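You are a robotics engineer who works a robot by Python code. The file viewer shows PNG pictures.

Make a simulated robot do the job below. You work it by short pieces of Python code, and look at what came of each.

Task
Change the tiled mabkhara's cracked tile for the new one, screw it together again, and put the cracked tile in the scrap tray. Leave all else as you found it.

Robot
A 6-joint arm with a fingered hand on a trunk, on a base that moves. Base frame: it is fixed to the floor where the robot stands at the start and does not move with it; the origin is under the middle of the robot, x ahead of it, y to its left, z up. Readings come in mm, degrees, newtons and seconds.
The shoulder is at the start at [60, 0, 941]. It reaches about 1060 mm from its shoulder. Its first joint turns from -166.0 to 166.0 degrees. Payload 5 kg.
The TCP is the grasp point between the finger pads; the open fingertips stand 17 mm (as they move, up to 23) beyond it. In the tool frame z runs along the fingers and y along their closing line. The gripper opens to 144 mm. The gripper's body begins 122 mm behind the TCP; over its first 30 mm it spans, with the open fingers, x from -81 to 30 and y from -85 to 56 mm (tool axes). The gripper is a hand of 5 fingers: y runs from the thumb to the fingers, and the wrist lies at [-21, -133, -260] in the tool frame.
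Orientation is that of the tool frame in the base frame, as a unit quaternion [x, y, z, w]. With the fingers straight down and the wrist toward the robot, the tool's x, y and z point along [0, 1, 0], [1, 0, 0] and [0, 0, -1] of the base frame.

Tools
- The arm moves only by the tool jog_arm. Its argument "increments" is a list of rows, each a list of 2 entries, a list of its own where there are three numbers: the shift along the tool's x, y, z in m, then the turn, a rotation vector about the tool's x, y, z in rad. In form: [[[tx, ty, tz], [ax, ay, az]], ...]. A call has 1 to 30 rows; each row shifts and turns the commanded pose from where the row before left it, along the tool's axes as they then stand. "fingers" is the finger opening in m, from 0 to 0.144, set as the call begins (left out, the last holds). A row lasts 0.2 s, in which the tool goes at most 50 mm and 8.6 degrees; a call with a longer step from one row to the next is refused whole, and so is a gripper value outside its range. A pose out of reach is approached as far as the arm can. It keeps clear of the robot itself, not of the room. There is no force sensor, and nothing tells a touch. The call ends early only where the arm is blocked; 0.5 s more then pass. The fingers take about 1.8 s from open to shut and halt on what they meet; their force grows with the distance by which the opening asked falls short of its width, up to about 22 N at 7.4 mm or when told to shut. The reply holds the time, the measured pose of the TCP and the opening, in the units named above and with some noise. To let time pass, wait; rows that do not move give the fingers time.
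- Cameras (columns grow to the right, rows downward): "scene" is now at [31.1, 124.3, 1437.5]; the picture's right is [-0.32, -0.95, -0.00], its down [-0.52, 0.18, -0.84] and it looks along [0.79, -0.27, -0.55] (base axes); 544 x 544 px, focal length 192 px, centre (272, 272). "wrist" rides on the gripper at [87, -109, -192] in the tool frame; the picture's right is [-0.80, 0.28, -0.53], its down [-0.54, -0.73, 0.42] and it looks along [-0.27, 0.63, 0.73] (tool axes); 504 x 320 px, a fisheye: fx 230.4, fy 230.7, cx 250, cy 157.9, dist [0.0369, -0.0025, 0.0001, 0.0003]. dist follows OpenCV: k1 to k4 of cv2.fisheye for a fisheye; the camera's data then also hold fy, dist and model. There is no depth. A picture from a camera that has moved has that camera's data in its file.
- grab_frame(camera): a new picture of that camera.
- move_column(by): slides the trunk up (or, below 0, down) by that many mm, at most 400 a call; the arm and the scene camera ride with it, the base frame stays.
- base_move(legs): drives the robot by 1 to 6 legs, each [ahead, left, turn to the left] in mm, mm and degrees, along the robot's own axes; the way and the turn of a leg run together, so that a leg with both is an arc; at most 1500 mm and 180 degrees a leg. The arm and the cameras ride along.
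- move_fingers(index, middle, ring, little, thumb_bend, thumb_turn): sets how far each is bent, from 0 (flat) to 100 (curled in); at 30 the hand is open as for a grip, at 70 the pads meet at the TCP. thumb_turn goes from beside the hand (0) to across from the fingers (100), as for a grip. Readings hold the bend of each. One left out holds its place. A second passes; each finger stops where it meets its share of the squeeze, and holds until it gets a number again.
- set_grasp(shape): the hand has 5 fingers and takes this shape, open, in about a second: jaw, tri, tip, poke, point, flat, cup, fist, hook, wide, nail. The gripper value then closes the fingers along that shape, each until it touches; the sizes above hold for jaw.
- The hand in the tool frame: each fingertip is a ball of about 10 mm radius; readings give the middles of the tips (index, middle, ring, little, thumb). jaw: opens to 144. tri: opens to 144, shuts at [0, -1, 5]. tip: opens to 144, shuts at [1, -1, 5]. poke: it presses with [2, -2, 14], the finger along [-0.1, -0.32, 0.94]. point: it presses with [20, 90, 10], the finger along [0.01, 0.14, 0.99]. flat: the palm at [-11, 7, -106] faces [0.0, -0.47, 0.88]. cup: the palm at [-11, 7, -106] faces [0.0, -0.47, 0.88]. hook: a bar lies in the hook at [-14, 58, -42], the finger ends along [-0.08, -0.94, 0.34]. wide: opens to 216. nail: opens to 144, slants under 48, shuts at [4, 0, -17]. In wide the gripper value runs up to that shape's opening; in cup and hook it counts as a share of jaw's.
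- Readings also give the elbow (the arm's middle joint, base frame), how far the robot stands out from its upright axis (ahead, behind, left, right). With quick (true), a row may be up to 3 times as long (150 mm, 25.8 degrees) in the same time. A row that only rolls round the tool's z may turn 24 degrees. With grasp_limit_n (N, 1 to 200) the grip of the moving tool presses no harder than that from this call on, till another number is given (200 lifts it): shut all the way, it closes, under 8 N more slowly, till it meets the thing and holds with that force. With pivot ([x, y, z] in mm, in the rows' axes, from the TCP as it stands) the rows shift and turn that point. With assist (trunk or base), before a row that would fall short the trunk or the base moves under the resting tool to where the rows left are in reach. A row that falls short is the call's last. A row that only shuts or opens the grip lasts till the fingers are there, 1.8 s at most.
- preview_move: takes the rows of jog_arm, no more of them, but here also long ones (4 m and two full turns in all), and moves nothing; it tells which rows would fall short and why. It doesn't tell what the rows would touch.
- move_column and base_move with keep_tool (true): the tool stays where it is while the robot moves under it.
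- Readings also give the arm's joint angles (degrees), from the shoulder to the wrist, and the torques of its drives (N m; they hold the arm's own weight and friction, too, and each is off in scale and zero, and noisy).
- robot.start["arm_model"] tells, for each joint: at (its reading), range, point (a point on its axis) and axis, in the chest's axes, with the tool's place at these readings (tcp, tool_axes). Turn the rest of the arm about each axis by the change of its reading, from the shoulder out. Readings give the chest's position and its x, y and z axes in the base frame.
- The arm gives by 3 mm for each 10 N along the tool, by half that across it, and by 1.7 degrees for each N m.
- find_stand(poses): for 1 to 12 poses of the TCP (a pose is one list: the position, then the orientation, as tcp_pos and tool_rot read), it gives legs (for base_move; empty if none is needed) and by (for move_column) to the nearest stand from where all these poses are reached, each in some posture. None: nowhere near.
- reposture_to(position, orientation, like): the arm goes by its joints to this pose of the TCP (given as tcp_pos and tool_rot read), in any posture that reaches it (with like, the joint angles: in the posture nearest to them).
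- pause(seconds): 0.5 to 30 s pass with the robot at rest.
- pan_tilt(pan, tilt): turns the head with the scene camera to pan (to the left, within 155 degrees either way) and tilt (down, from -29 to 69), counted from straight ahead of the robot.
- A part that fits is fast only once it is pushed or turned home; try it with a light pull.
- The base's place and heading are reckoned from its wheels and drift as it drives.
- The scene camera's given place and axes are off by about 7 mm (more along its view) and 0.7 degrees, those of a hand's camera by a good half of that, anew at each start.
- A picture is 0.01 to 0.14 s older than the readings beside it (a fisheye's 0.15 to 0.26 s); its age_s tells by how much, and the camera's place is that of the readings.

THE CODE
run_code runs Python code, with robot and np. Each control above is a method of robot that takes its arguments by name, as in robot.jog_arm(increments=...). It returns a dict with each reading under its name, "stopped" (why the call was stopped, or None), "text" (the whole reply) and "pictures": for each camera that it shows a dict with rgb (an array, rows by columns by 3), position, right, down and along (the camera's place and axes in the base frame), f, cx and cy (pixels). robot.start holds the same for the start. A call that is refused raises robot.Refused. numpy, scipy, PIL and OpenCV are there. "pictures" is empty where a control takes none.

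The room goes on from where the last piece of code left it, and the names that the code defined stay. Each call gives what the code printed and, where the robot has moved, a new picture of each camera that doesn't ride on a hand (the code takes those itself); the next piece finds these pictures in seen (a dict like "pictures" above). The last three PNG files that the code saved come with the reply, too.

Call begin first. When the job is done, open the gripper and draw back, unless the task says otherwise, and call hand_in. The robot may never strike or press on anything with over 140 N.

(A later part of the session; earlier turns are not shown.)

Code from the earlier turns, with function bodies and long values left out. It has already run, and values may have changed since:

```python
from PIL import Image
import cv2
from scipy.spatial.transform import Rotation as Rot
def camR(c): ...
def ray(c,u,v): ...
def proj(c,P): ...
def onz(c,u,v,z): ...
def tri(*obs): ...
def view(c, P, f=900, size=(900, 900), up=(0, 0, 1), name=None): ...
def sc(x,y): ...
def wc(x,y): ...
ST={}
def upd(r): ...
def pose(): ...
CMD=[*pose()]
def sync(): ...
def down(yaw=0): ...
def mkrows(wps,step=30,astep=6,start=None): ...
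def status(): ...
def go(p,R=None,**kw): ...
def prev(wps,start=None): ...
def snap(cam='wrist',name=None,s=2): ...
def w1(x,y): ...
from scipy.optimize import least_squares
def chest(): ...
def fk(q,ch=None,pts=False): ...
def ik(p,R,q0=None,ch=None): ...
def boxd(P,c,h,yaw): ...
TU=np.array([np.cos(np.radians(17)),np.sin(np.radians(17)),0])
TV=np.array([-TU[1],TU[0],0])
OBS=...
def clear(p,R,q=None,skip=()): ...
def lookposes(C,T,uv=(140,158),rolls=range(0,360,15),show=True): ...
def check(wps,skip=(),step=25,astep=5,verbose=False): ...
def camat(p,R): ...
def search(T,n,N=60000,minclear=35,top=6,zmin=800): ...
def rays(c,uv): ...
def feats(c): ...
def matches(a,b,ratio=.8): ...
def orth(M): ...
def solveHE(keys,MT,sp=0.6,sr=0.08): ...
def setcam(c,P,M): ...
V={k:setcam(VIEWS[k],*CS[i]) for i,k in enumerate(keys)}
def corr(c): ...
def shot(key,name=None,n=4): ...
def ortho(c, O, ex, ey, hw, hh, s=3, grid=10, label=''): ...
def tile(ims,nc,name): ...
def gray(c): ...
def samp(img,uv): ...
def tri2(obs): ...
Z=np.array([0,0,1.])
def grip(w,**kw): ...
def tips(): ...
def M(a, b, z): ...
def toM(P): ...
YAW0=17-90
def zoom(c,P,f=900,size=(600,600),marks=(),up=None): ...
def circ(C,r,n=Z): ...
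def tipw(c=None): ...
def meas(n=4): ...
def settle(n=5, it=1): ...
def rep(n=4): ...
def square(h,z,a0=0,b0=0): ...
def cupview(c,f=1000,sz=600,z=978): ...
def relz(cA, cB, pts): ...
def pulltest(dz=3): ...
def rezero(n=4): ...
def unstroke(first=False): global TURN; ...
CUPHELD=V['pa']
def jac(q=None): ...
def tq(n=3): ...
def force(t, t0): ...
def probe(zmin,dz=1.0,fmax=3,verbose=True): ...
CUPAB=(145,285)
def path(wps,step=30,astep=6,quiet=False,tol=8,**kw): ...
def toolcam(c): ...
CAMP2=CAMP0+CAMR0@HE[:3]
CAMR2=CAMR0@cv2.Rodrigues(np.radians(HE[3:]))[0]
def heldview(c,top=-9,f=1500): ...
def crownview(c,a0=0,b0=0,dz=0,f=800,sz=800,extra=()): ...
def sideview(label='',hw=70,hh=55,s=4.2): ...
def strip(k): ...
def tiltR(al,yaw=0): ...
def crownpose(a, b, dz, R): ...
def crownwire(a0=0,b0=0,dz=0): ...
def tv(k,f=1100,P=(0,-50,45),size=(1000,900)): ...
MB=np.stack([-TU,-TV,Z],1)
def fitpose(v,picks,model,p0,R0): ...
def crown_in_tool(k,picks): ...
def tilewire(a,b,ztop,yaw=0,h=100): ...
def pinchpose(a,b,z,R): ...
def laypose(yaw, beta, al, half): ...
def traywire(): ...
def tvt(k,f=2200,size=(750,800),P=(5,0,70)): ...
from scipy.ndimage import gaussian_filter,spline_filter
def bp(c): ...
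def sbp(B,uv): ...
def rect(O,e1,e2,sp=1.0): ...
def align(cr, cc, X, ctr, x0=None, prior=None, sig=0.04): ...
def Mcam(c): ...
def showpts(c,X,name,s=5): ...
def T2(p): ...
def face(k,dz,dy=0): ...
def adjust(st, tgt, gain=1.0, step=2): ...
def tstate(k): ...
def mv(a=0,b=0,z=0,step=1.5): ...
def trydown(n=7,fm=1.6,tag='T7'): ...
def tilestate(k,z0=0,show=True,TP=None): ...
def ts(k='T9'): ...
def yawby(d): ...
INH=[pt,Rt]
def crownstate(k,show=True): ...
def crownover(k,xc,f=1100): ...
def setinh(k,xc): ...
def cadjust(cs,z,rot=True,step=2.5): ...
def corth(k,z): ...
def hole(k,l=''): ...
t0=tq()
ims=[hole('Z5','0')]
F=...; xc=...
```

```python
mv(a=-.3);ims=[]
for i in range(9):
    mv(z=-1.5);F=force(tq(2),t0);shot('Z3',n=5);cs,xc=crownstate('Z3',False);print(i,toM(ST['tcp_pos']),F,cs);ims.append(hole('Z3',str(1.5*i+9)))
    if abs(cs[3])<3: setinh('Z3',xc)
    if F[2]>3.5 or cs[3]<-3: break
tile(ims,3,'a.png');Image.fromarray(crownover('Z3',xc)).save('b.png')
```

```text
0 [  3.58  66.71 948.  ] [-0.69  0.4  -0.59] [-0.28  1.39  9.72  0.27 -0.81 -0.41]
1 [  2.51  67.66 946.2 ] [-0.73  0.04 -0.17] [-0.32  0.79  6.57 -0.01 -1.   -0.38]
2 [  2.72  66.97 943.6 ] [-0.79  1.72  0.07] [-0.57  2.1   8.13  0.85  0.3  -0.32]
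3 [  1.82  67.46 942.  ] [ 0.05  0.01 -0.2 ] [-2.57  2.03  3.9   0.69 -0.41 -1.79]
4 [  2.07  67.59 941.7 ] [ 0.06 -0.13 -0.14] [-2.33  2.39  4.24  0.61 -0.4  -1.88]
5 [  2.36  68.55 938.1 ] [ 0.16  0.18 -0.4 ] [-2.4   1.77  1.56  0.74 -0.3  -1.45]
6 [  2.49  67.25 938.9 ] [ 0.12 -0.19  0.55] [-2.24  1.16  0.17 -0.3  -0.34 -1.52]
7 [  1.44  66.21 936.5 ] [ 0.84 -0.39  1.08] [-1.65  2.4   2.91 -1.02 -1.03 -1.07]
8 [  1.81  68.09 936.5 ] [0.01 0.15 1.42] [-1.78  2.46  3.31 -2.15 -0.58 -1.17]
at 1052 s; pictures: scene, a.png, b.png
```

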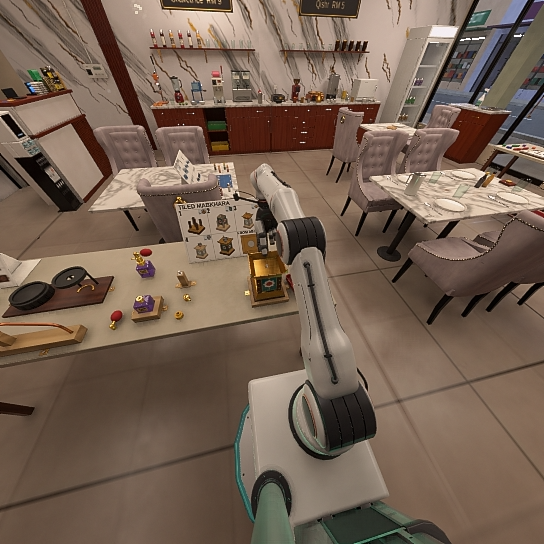

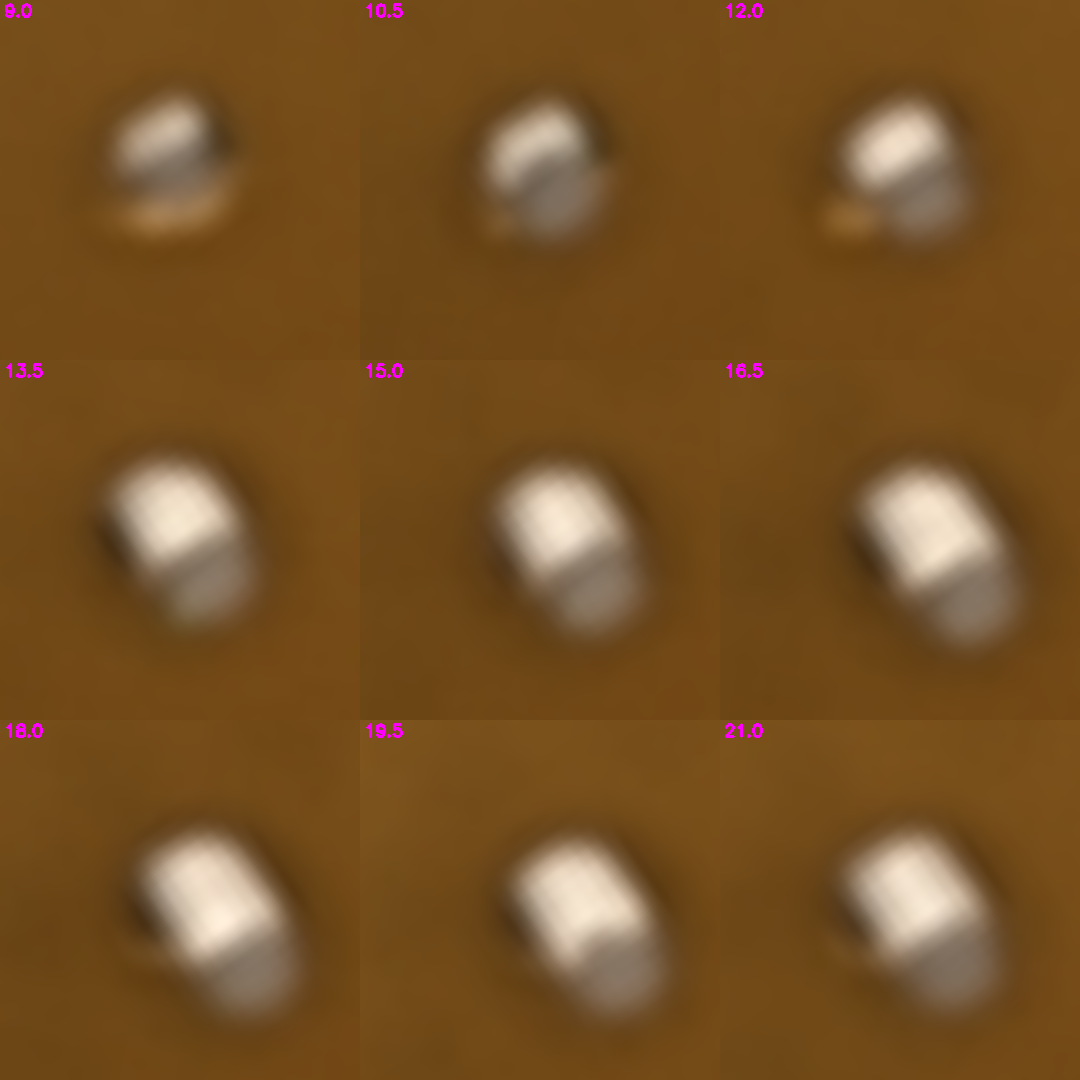

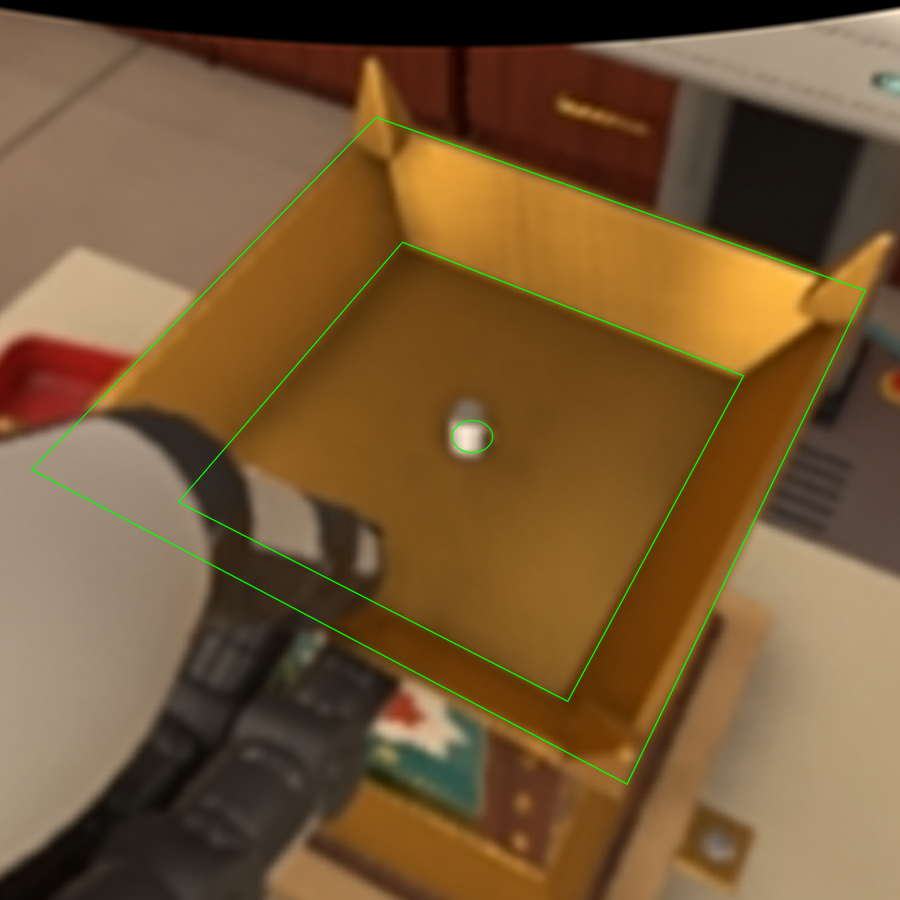

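```python
mv(z=2.5);grip(0,grasp_limit_n=5);upd(robot.pause(seconds=.7));grip(20);upd(robot.pause(seconds=.7))
shot('Z6',n=5);cs,xc=crownstate('Z6')
wd50=MB@np.array([0,np.sin(np.radians(42)),np.cos(np.radians(42))])
go(CMD[0]+wd50*26,step=4,quiet=True)
go(CMD[0]+Z*40-MB@[0,20,0],tiltR(40),step=8,astep=3,quiet=True)
go(M(0,20,1040),down(YAW0),astep=4);sync()
r=upd(robot.move_column(by=-90,keep_tool=True));print(r['stopped'],r['chest position'])
go(M(110,-110,1020),down(YAW0));shot('AA0')
go(M(40,-20,1000),down(YAW0-35));shot('AA1')
tile([ortho(V[k],M(0,0,922),-TU,-TV,90,90,3.3,grid=10,label=k) for k in ['AA0','F0','AA1','G1']],2,'a.png')
```

```text
Z6 x0 [-3.18  0.15  4.9  -1.89 -0.14 -1.31] 
  crown [-2.93 -0.76  0.92  0.1  -0.17 -1.44] 0.8 body [-1.23 -1.63  0.34 -0.04  0.04 -0.17] 0.96 
  REL [-1.7   0.87  0.58  0.15 -0.21 -1.27]
t 1062.9 tcp [ 712.4  -57.7 1041.7] err [-0.27  3.18  1.7 ] rot err [ 0.13 -0.1  -0.2 ] w 17.6 J [-4.9, -6.3, 0.0, 114.0, -14.6, 41.3, -4.0] stop None
None [492.2, 496.7, 945.6]
t 1066.6 tcp [ 568.9   32.3 1019.6] err [-0.56  1.02 -0.4 ] rot err [ 0.05 -0.34 -0.2 ] w 17.6 J [16.0, -27.2, 0.0, 122.6, -1.8, 58.0, -37.7] stop None
t 1068.8 tcp [ 662.5  -35.  1000.9] err [-0.22 -0.67  0.9 ] rot err [ 0.02  0.11 -0.06] w 17.6 J [-11.3, -10.7, 0.0, 111.9, -49.2, 65.0, 40.5] stop None
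at 1069 s; pictures: scene, a.png
```

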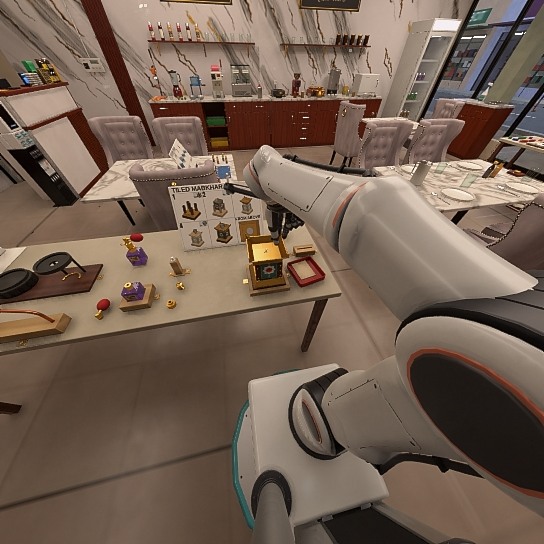

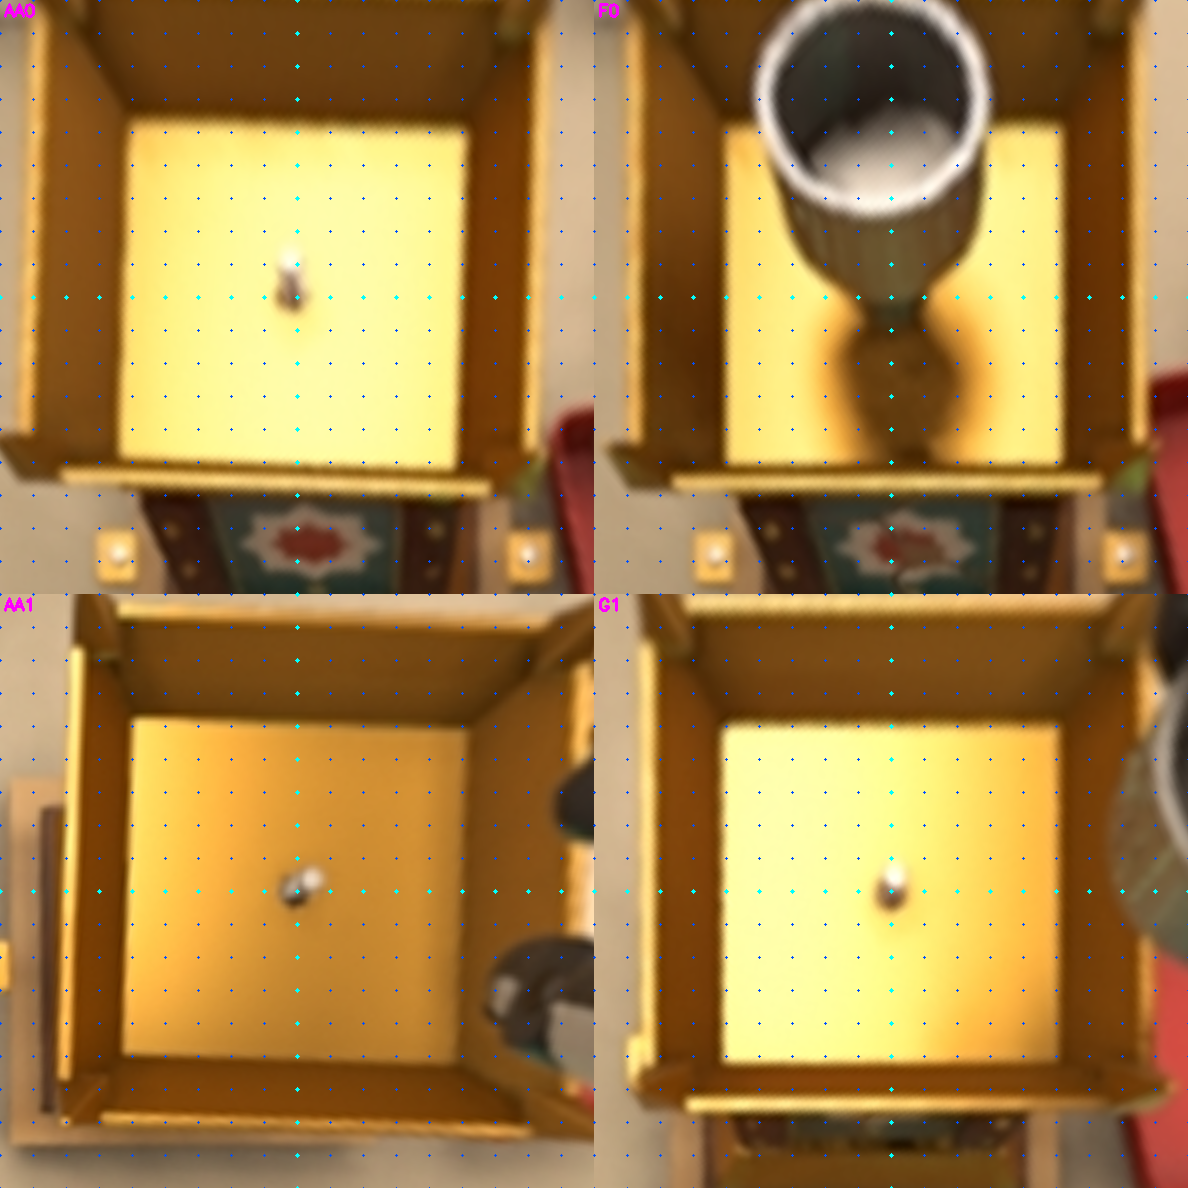

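```python
def floorfit(k,sides=('F','R','L','N'),z=922,show=True):
    c=V[k];g=np.log(c['rgb'].astype(float)+12).mean(2);g=gaussian_filter(g,.6);rows=[];ys=[]
    for sd in sides:
        n={'F':(0,1),'N':(0,-1),'R':(1,0),'L':(-1,0)}[sd];n=np.array(n);t=np.array([-n[1],n[0]])
        for s in np.arange(-42,43,6.):
            r=np.arange(45,58,.1);P=np.array([[M(*(n*x+t*(s+ds)),z) for x in r] for ds in(-2,0,2)]);I=samp(g,proj(c,P)).mean(0)
            d=np.abs(np.gradient(gaussian_filter(I,5)));rows.append([n[0],n[1],-s,1]);ys.append(r[d.argmax()])
    A=np.array(rows);y=np.array(ys)
    s=least_squares(lambda x:A@x-y,[0,0,0,51.3],loss='cauchy',f_scale=.3)
    if show: print(k,'a,b',s.x[:2],'yaw',round(np.degrees(s.x[2]),2),'half',round(s.x[3],2),'mad',round(np.median(np.abs(s.fun)),2))
    return s.x
for k in ('AA0','AA1','G1','J5','C2','C3'): floorfit(k)
grip(1,grasp_limit_n=5)
go(M(-110,-76,1000),down(YAW0),quiet=True);go(M(-106,-76,953),step=8);tips();shot('AB0');floorfit('AB0')
Image.fromarray(zoom(V['AB0'],M(-40,-40,930),1100,(900,900))).save('a.png')
```

```text
AA0 a,b [-1.4   1.26] yaw -1.81 half 51.83 mad 0.09
AA1 a,b [-1.06 -0.03] yaw -1.73 half 51.05 mad 0.16
G1 a,b [-0.27 -0.63] yaw 0.1 half 51.63 mad 0.13
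J5 a,b [ 0.42 -0.66] yaw 0.0 half 50.77 mad 0.39
C2 a,b [-0.44  0.25] yaw 0.0 half 51.85 mad 0.1
C3 a,b [-0.28 -0.05] yaw -0.05 half 51.57 mad 0.09
t 1074.5 tcp [785.4  60.5 953.2] err [-0.57 -1.41  0.2 ] rot err [ 0.23  0.03 -0.09] w 0.0 J [-24.4, -17.2, 0.0, 124.1, -33.7, 47.3, 23.5] stop None
tri 0.0 [70.0, 71.0, 100.0, 100.0, 70.0, 100.0] [[11.8, 6.5, 6.2], [-12.1, 6.0, 5.3], [-36.2, -6.9, -90.8], [-52.3, -8.4, -98.3], [0.0, -7.9, 3.3]]
AB0 a,b [-0.65 -0.07] yaw -1.07 half 55.55 mad 1.28
at 1075 s; pictures: scene, a.png
```

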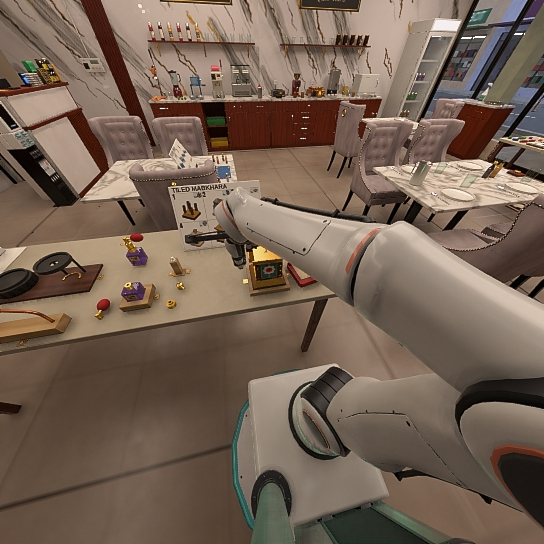

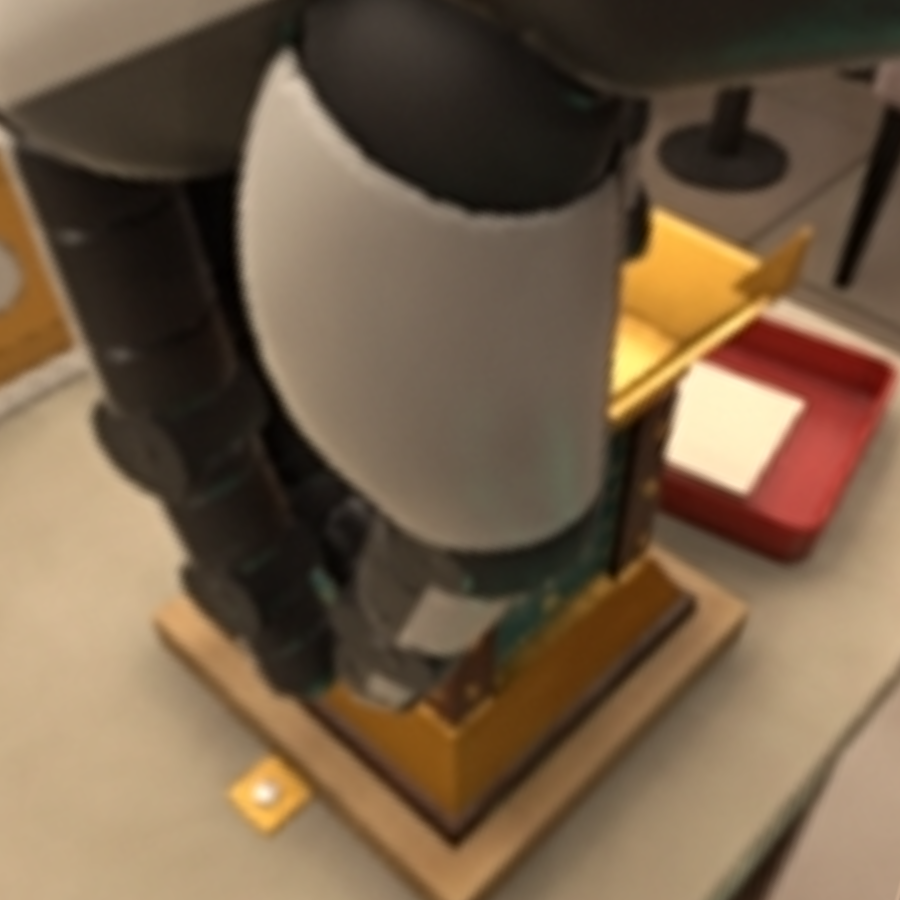

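```python
go(M(-103,-69,950),step=3,quiet=True);cA=shot('AB0',n=5)
def lk(cA,cB,pts):
    uv=proj(cA,pts).astype(np.float32)
    n,st,_=cv2.calcOpticalFlowPyrLK(cv2.cvtColor(cA['rgb'],cv2.COLOR_RGB2GRAY),cv2.cvtColor(cB['rgb'],cv2.COLOR_RGB2GRAY),uv.reshape(-1,1,2),None,winSize=(15,15),maxLevel=2)
    return np.array([toM(onz(cB,*m,p[2]))-toM(p) for m,p in zip(n[:,0],pts)])[:,:2]
pts=[M(68,-73,952),M(52,-53,818),M(88,-88,778),M(-98,0,762)]
t0=tq()
for i in range(12):
    mv(a=1);F=force(tq(1),t0);c=shot('AB1',n=4);d=lk(cA,c,pts);rel=d[0]-d[1:].mean(0);print(i,toM(ST['tcp_pos']),F,rel)
    if rel[1]>1.6 or F[0]<-3.5: break
mv(a=-6,step=3);go(CMD[0]+Z*60,step=15,quiet=True)
go(M(80,40,1010),quiet=True);shot('AB2');floorfit('AB2');go(M(85,-30,1010),quiet=True);shot('AB3');floorfit('AB3')
tile([ortho(V[k],M(0,0,922),-TU,-TV,90,90,3.3,grid=10,label=k) for k in ['AB2','AB3']],2,'a.png')
```

```text
0 [-101.33  -69.15  951.3 ] [ 0.18 -0.42  0.17] [ 1.62 -0.14]
1 [-101.53  -68.78  948.3 ] [ 0.19  0.12 -0.12] [ 1.18 -0.36]
2 [-99.49 -70.34 950.3 ] [ 0.37 -1.05  0.73] [ 3.56 -0.47]
3 [-97.59 -69.25 950.8 ] [ 0.2  -0.52  0.25] [ 2.35 -0.21]
4 [-97.   -70.06 950.9 ] [ 0.1  -1.    0.78] [ 4.57 -0.28]
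5 [-96.26 -67.98 950.3 ] [-0.55  1.02 -0.88] [4.81 0.93]
6 [-95.46 -68.44 949.1 ] [ 0.35 -1.48  1.04] [4.8  0.27]
7 [-93.67 -69.41 950.2 ] [ 0.34 -1.21  0.87] [7.31 0.26]
8 [-92.97 -68.15 950.7 ] [ 0.15 -0.29  0.15] [8.47 0.84]
9 [-92.47 -67.89 950.7 ] [-0.06 -0.35  0.34] [9.7  0.48]
10 [-91.19 -69.53 949.4 ] [ 0.4  -1.21  0.88] [10.75  0.68]
11 [-89.15 -69.01 950.  ] [ 0.47 -1.43  0.84] [11.42  0.38]
AB2 a,b [0.51 0.24] yaw 3.33 half 51.41 mad 0.15
AB3 a,b [-0.31  1.95] yaw 3.4 half 52.18 mad 0.2
at 1104 s; pictures: scene, a.png
```

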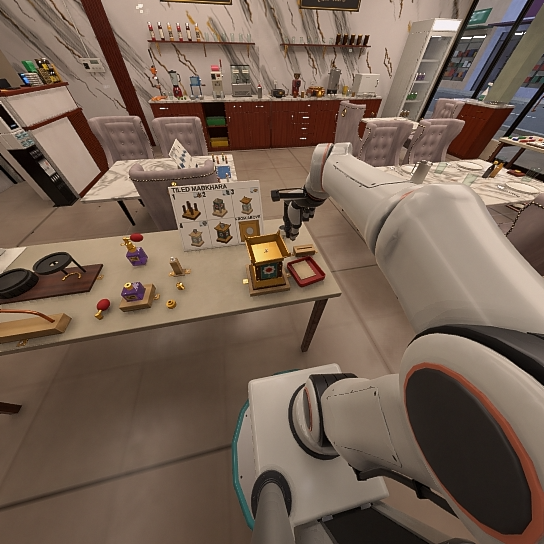

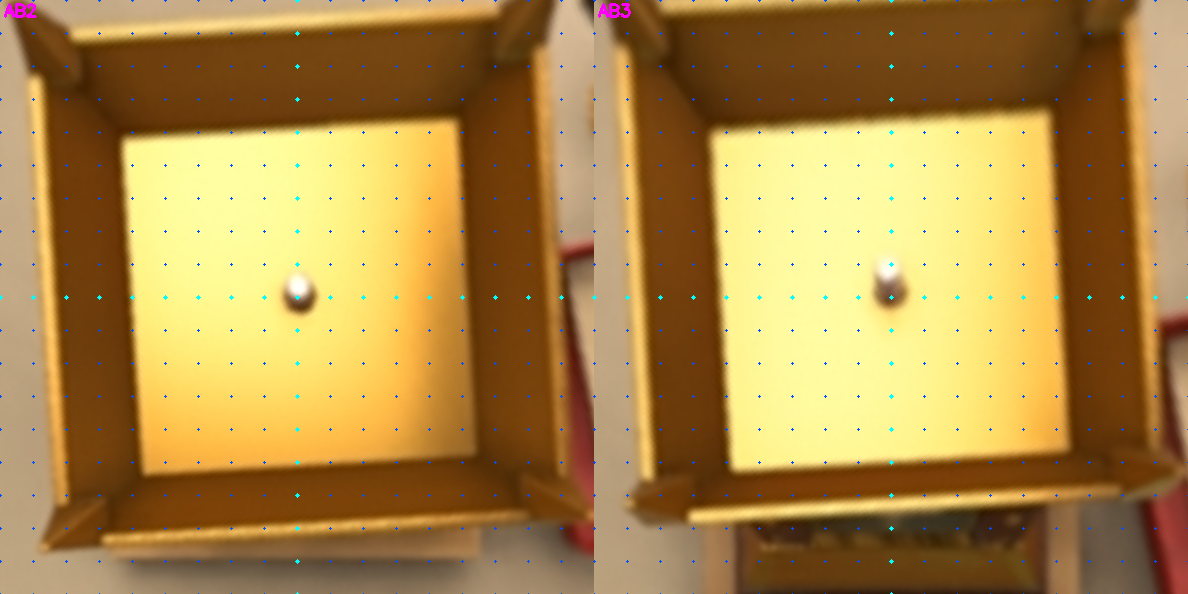

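```python
go(M(104,-69,1000),quiet=True);go(M(104,-69,950),step=8,quiet=True)
for i in range(16):
    shot('AB4',n=4);x=floorfit('AB4',sides=('F','L','R'));print('   ',toM(ST['tcp_pos']))
    y=np.degrees(x[2])
    if y<0.6: break
    mv(a=-1.5 if toM(CMD[0])[0]>99 else -.7)
mv(a=7,step=3);go(CMD[0]+Z*60,step=15,quiet=True)
go(M(80,40,1010),quiet=True);shot('AB2');floorfit('AB2');go(M(110,-110,1020),quiet=True);shot('AB3');floorfit('AB3')
tile([ortho(V[k],M(0,0,922),-TU,-TV,90,90,3.3,grid=10,label=k) for k in ['AB2','AB3']],2,'a.png')
```

```text
AB4 a,b [0.81 0.78] yaw 3.45 half 51.49 mad 0.06
    [104.81 -70.06 952.3 ]
AB4 a,b [1.77 1.91] yaw 3.39 half 51.5 mad 0.09
    [104.   -68.98 950.8 ]
AB4 a,b [0.45 2.04] yaw 3.44 half 51.46 mad 0.1
    [102.2  -69.05 950.8 ]
AB4 a,b [2.03 0.09] yaw 3.32 half 51.33 mad 0.07
    [100.44 -68.31 951.2 ]
AB4 a,b [ 1.35 -0.63] yaw 3.42 half 51.47 mad 0.07
    [ 97.3  -69.33 950.5 ]
AB4 a,b [ 1.37 -0.62] yaw 3.39 half 51.47 mad 0.07
    [ 97.3  -69.33 950.5 ]
AB4 a,b [0.34 0.63] yaw 2.71 half 51.52 mad 0.08
    [ 97.37 -69.78 950.4 ]
AB4 a,b [0.45 0.71] yaw 2.63 half 51.57 mad 0.06
    [ 97.37 -69.78 950.4 ]
AB4 a,b [-0.23  1.28] yaw 1.95 half 51.29 mad 0.05
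    [ 97.03 -68.52 952.1 ]
AB4 a,b [-0.25  1.3 ] yaw 1.82 half 51.29 mad 0.06
    [ 96.8  -68.24 951.8 ]
AB4 a,b [ 0.44 -0.24] yaw 0.67 half 51.2 mad 0.04
    [ 93.91 -67.77 951.5 ]
AB4 a,b [ 0.43 -0.24] yaw 0.65 half 51.17 mad 0.06
    [ 93.91 -67.77 951.5 ]
AB4 a,b [0.93 0.74] yaw -0.35 half 51.21 mad 0.07
    [ 92.3  -67.91 950.8 ]
AB2 a,b [0.49 0.54] yaw -0.37 half 51.62 mad 0.15
AB3 a,b [ 0.12 -0.53] yaw -0.31 half 51.53 mad 0.12
at 1126 s; pictures: scene, a.png
```

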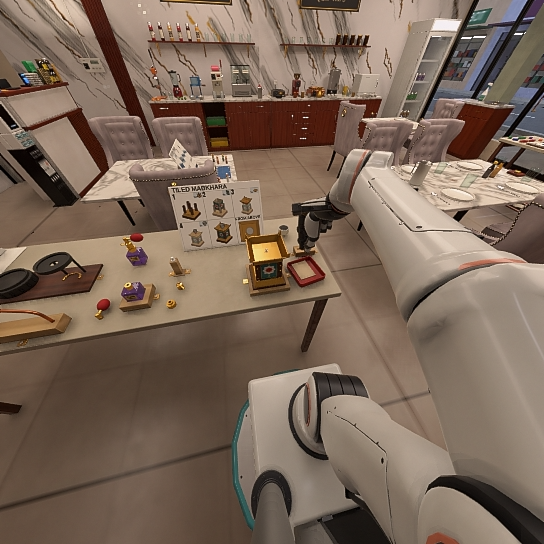

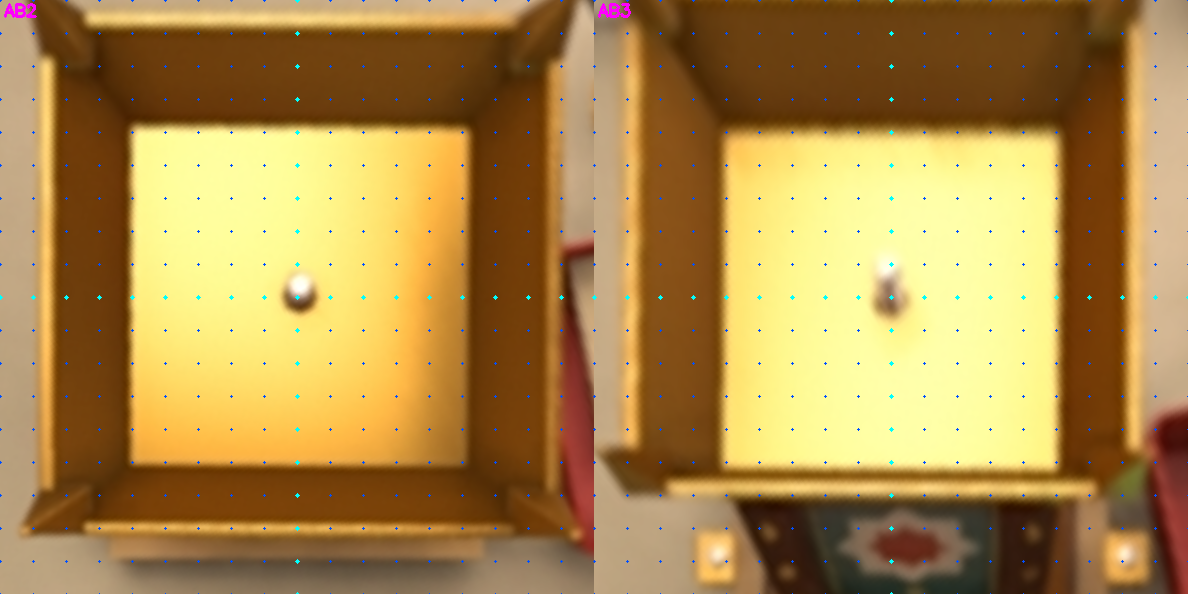

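```python
grip(76,grasp_limit_n=200)
wp=[(M(145,100,1000),down(YAW0)),(M(145,230,930),None),(M(*CUPAB,880),None)]
check(wp);path(wp)
es=[];rs=[]
for z in (872,864,856,848,842):
    go(M(*CUPAB,z),quiet=True);es.append(pose()[0]-CMD[0]);rs.append((pose()[1]*CMD[1].inv()).as_rotvec())
print(np.mean(es,0)@MB,np.degrees(np.mean(rs,0))@MB)
CMD[0]=CMD[0]+np.mean(es,0);CMD[1]=Rot.from_rotvec(np.mean(rs,0))*CMD[1]
go(M(*CUPAB,840),down(YAW0),quiet=True);c=shot('AC0')
Image.fromarray(ortho(c,M(*CUPAB,815.5),-TU,-TV,45,45,8,grid=5)).save('a.png')
Image.fromarray(ortho(V['H2'],M(*CUPAB,815.5),-TU,-TV,45,45,8,grid=5)).save('b.png')
```

```text
worst (26, 'tile', array([ 646., -339.,  897.])) max dq 4.6 end q [  9.  43.   0.  58.  -4.  50. -28.]
t 1131.0 tcp [ 649.  -358.4  879.2] err [-2.48 -1.7  -0.8 ] rot err [ 0.23  0.03 -0.09] w 75.4 J [9.0, 43.0, 0.0, 57.6, -4.5, 50.4, -27.7] stop None
[2.1  0.57 0.08] [-0.23  0.03 -0.09]
at 1135 s; pictures: scene, a.png, b.png
```

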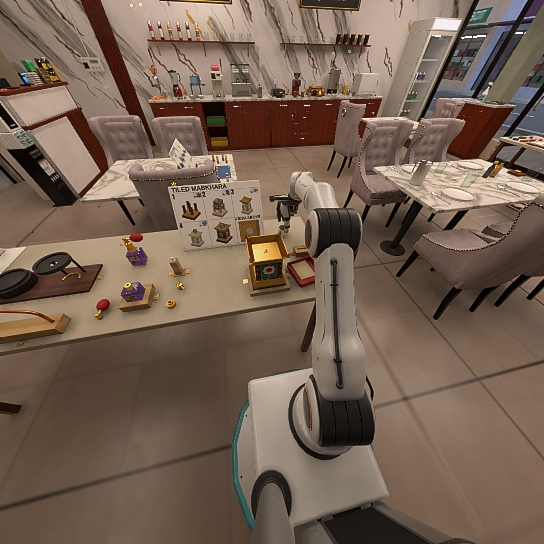

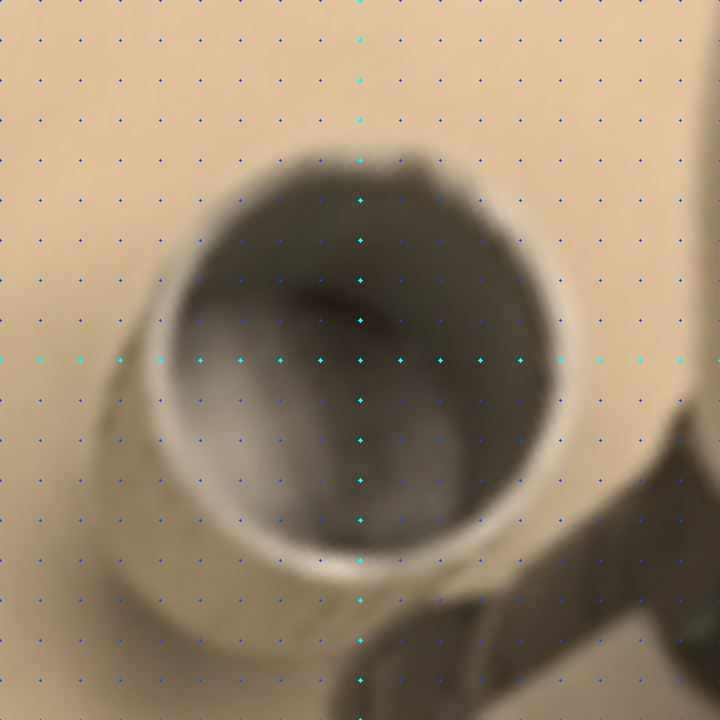

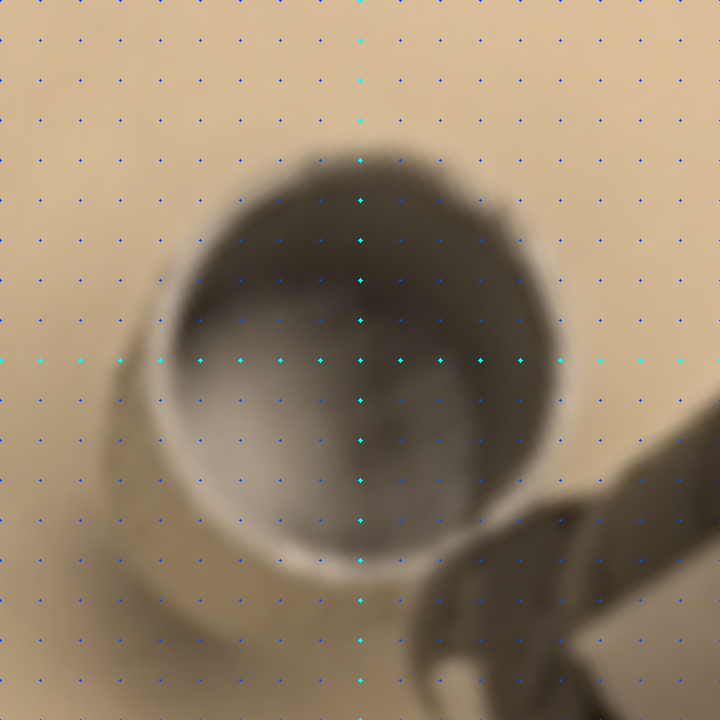

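```python
go(M(CUPAB[0]+.5,CUPAB[1]-.3,807),step=5,quiet=True);grip(62);shot('AC1',n=5);rep(1)
grip(0,grasp_limit_n=6);upd(robot.pause(seconds=1));shot('AC2',n=5)
grip(0,grasp_limit_n=200);upd(robot.pause(seconds=1));rep(1);shot('AC3',n=5)
mv(z=30,step=5);shot('AC4',n=5)
tile([heldview(V[k],-8.3) for k in ['AC1','AC2','AC3','AC4']],2,'a.png')
```

```text
M [145.6 284.3 808.5] err(a,b,z) [ 0.1 -0.4  1.5] rot [ 0.23  0.03 -0.09] w 62.2 tips [[13.4, 40.6, 6.5], [-12.0, 41.2, 5.4], [-0.1, -42.5, 3.7]] tq [-1.47, -37.95, 1.88, -17.76, 0.53, -1.81, 0.07]
M [145.51 284.32 808.5 ] err(a,b,z) [ 0.01 -0.38  1.5 ] rot [ 0.23  0.03 -0.09] w 43.1 tips [[12.5, 30.7, 5.9], [-14.0, 30.8, 5.6], [0.0, -35.0, 3.0]] tq [-1.35, -37.9, 1.85, -17.91, 0.54, -1.77, 0.07]
at 1147 s; pictures: scene, a.png
```

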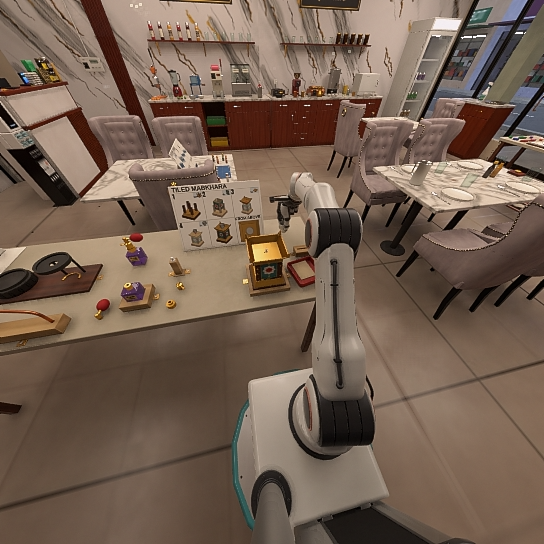

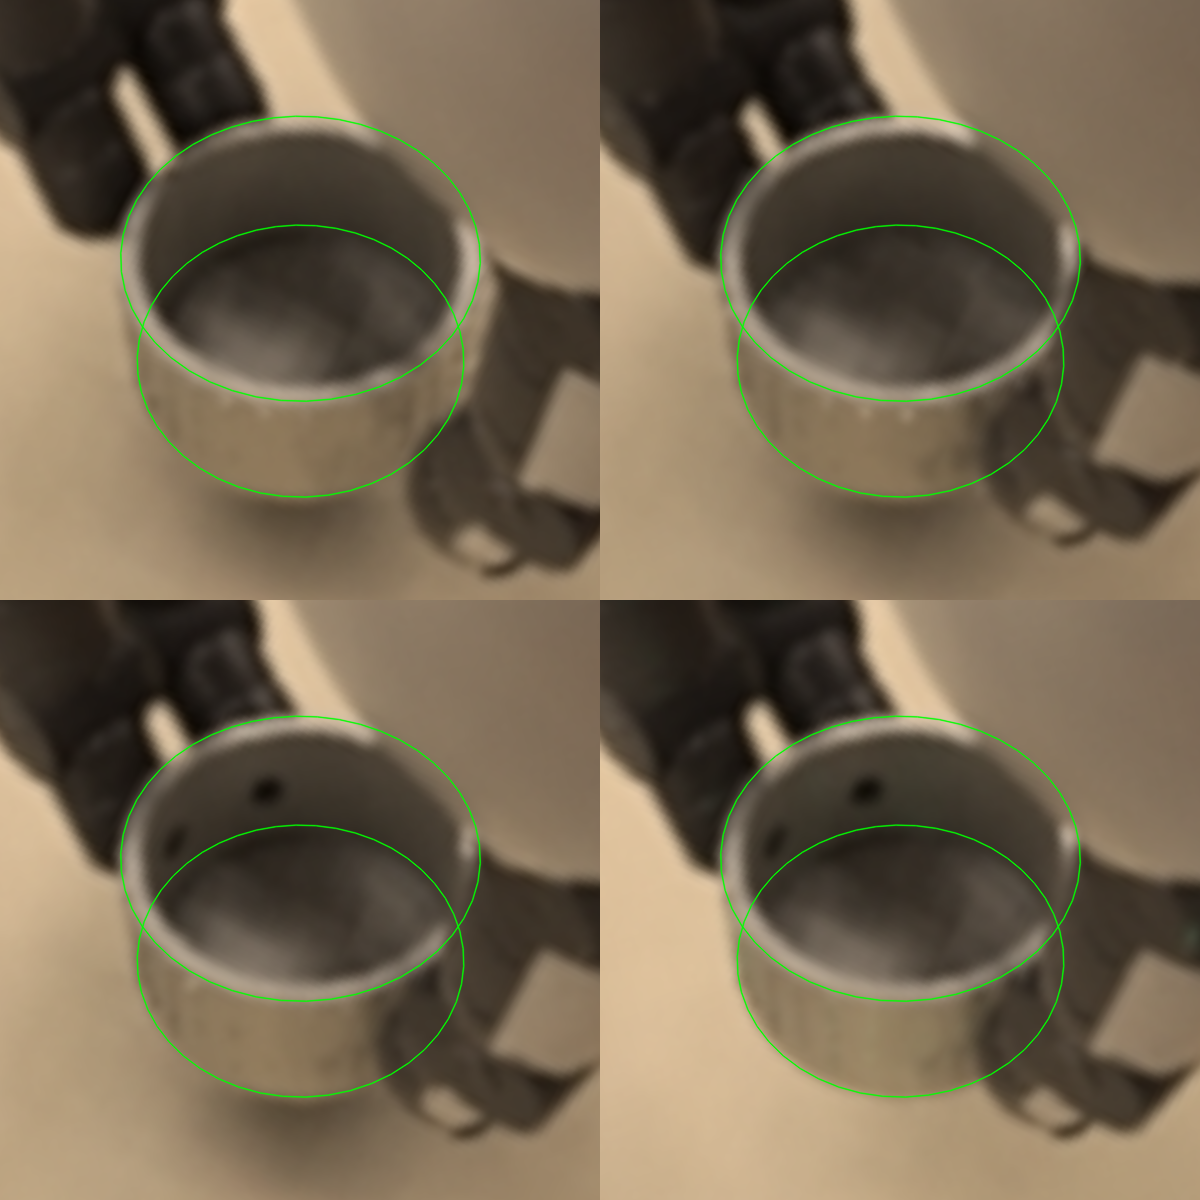

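```python
OBS['mab']=(M(0,0,862),(78,78,102),17)
wp=[(M(145,240,930),None),(M(140,120,1040),None),(M(0,0,1045),down(YAW0+10)),(M(0,0,1045),down(YAW0+80)),(M(0,0,1015),None)]
check(wp);path(wp,step=18,astep=5)
def cupoff(k,sides=('F','L','N'),show=True):
    x=floorfit(k,sides,show=False);c=Mcam(V[k]);Mc=camR(c)@CAMR2.T
    foot=(np.array([0,0,47.7])-CAMP2)@Mc.T+c['position'];ax=Mc@[0,0,-1]
    o=foot-[x[0],x[1],922]
    if show: print(k,'foot rel',o,'tilt',np.degrees(ax[:2]),'crown yaw',round(np.degrees(x[2]),2),'half',round(x[3],2))
    return o
shot('AD0',n=5);o=cupoff('AD0',('F','R','N','L'));cupoff('G0',('F','R','N','L'))
tile([ortho(V[k],M(0,0,922),-TU,-TV,70,70,4.5,grid=10,label=k) for k in ['AD0','G0']],2,'a.png')
```

```text
worst (16, 'tile', array([ 646., -339.,  874.])) max dq 8.4 end q [   8.   12.    0.   85.    6.  101. -125.]
t 1156.8 tcp [ 708.3  -41.5 1014. ] err [ 1.48  0.26 -1.  ] rot err [0.16 0.01 0.13] w 43.4 J [8.3, 11.7, 0.0, 85.2, 5.8, 101.5, -125.2] stop None
AD0 foot rel [-1.9  -0.11 43.48] tilt [0.04 0.04] crown yaw 0.0 half 50.57
G0 foot rel [-1.37 -0.85 46.51] tilt [-0.22 -0.14] crown yaw 0.7 half 51.04
at 1157 s; pictures: scene, a.png
```

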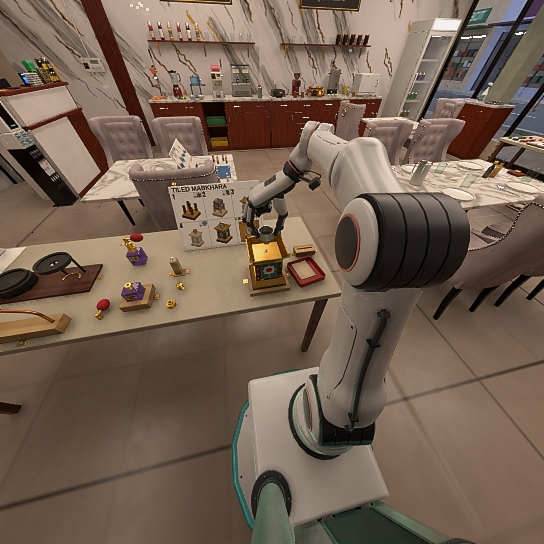

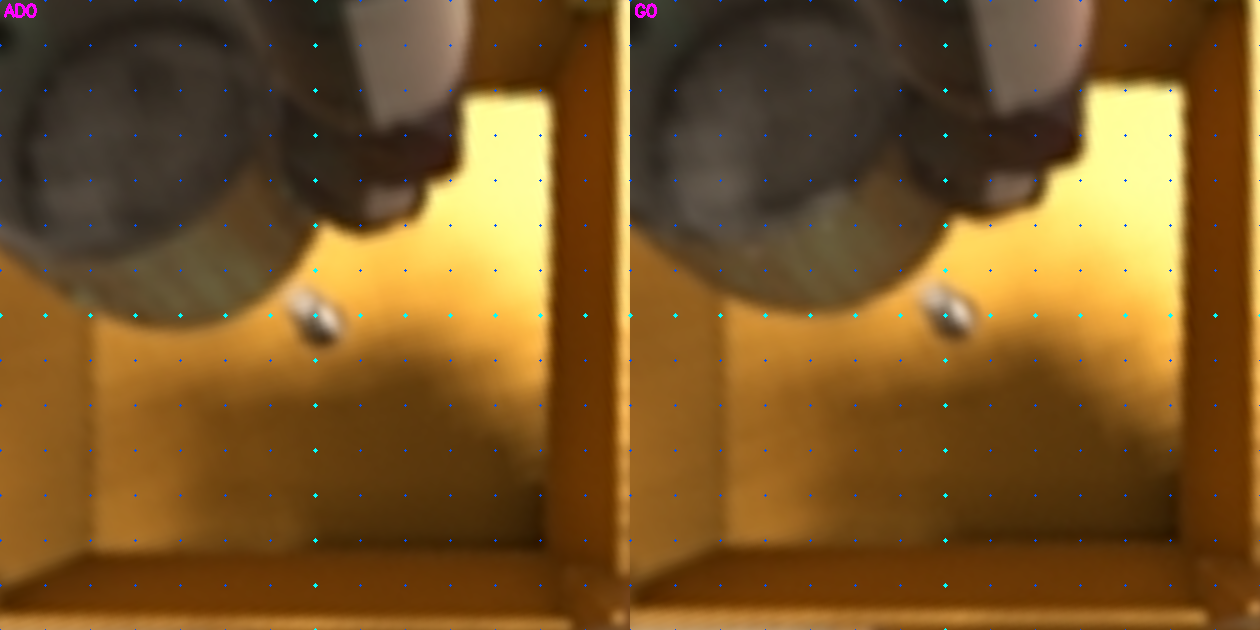

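```python
V['held']=CUPHELD;SD=('R','N','L')
def floorfit(k,sides=('F','R','L','N'),z=922,show=True):
    c=V[k];g=np.log(c['rgb'].astype(float)+12).mean(2);g=gaussian_filter(g,.6);rows=[];ys=[]
    for sd in sides:
        n={'F':(0,1),'N':(0,-1),'R':(1,0),'L':(-1,0)}[sd];n=np.array(n);t=np.array([-n[1],n[0]])
        for s in np.arange(-44,45,4.):
            P0=M(*(n*51+t*s),z);uv=proj(c,P0)
            if handmask(uv): continue
            r=np.arange(46,57,.1);P=np.array([[M(*(n*x+t*(s+ds)),z) for x in r] for ds in(-1.5,0,1.5)]);I=samp(g,proj(c,P)).mean(0)
            d=np.abs(np.gradient(gaussian_filter(I,5)));rows.append([n[0],n[1],-s,1]);ys.append(r[d.argmax()])
    A=np.array(rows);y=np.array(ys)
    s=least_squares(lambda x:np.r_[A@x-y,(x[3]-51.3)*.3],[0,0,0,51.3],loss='cauchy',f_scale=.3)
    if show: print(k,'a,b',s.x[:2],'yaw',round(np.degrees(s.x[2]),2),'half',round(s.x[3],2),'mad',round(np.median(np.abs(s.fun)),2),len(y))
    return s.x
hp=np.array([(238,170),(310,85),(345,85),(504,170),(504,320),(435,320),(365,218),(300,275),(250,272),(218,245),(210,200),(222,178)],np.int32)
def handmask(uv): return cv2.pointPolygonTest(hp,(float(uv[0]),float(uv[1])),True)>-2 or not(4<uv[0]<500 and 4<uv[1]<316)
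AS=('F','R','N','L')
cupoff('held',AS);cupoff('G0',AS);o=cupoff('AD0',AS)
mv(-o[0],-o[1],20-o[2],step=5);shot('AD1',n=5);o=cupoff('AD1',AS)
mv(-o[0],-o[1],14.5-o[2],step=3);shot('AD2',n=5);o=cupoff('AD2',AS);print(toM(ST['tcp_pos']))
Image.fromarray(zoom(V['AD2'],M(0,0,940),1300,(900,900),[square(51.3,922)])).save('a.png')
```

```text
held foot rel [-1.06 -0.4   5.86] tilt [-0.22 -0.  ] crown yaw 0.23 half 50.88
G0 foot rel [-1.39 -0.76 46.51] tilt [-0.22 -0.14] crown yaw 0.56 half 50.96
AD0 foot rel [-1.98 -0.23 43.48] tilt [0.04 0.04] crown yaw -0.03 half 50.66
AD1 foot rel [-0.3  -0.32 20.1 ] tilt [-0.08 -0.01] crown yaw 0.1 half 50.6
AD2 foot rel [ 0.35  0.47 15.37] tilt [ 0.05 -0.05] crown yaw 0.17 half 50.73
[  1.52  -0.21 986.6 ]
at 1161 s; pictures: scene, a.png
```

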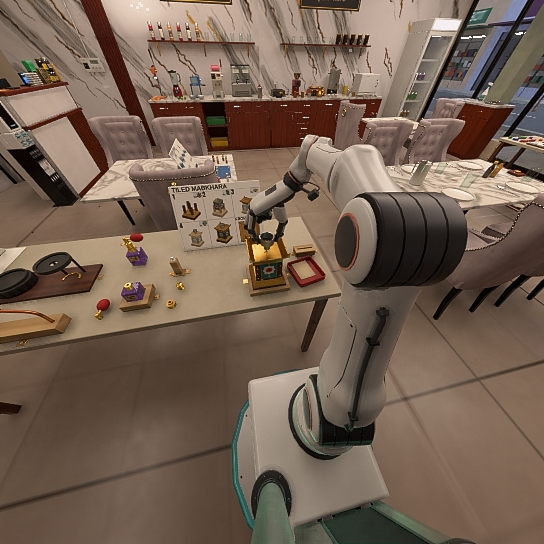

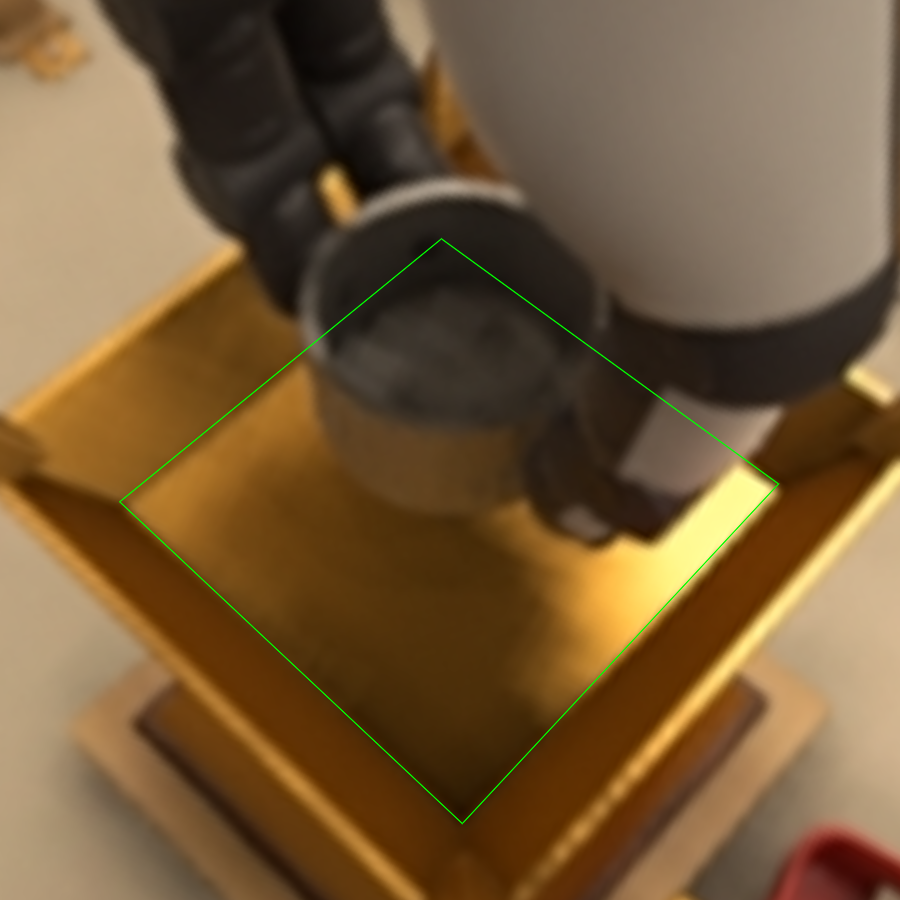

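```python
mv(-.6,-.3,-2);t0=tq()
for i in range(10):
    mv(z=-1.5);F=force(tq(2),t0);shot('AD3',n=3);o=cupoff('AD3',AS,False);print(i,toM(ST['tcp_pos']),F,o)
    if F[2]>3: break
tile([heldview(V[k],-8.3) for k in ['AD2','AD3']],2,'a.png')
```

```text
0 [  2.01  -0.67 983.2 ] [ 0.02 -0.08  0.06] [ 1.27 -0.82 12.86]
1 [  2.09  -0.07 980.6 ] [-0.39 -0.08  1.08] [ 1.3  -0.78 11.23]
2 [  2.16  -0.2  980.4 ] [-0.21  0.07  4.44] [ 1.28 -0.81 10.91]
at 1169 s; pictures: scene, a.png
```

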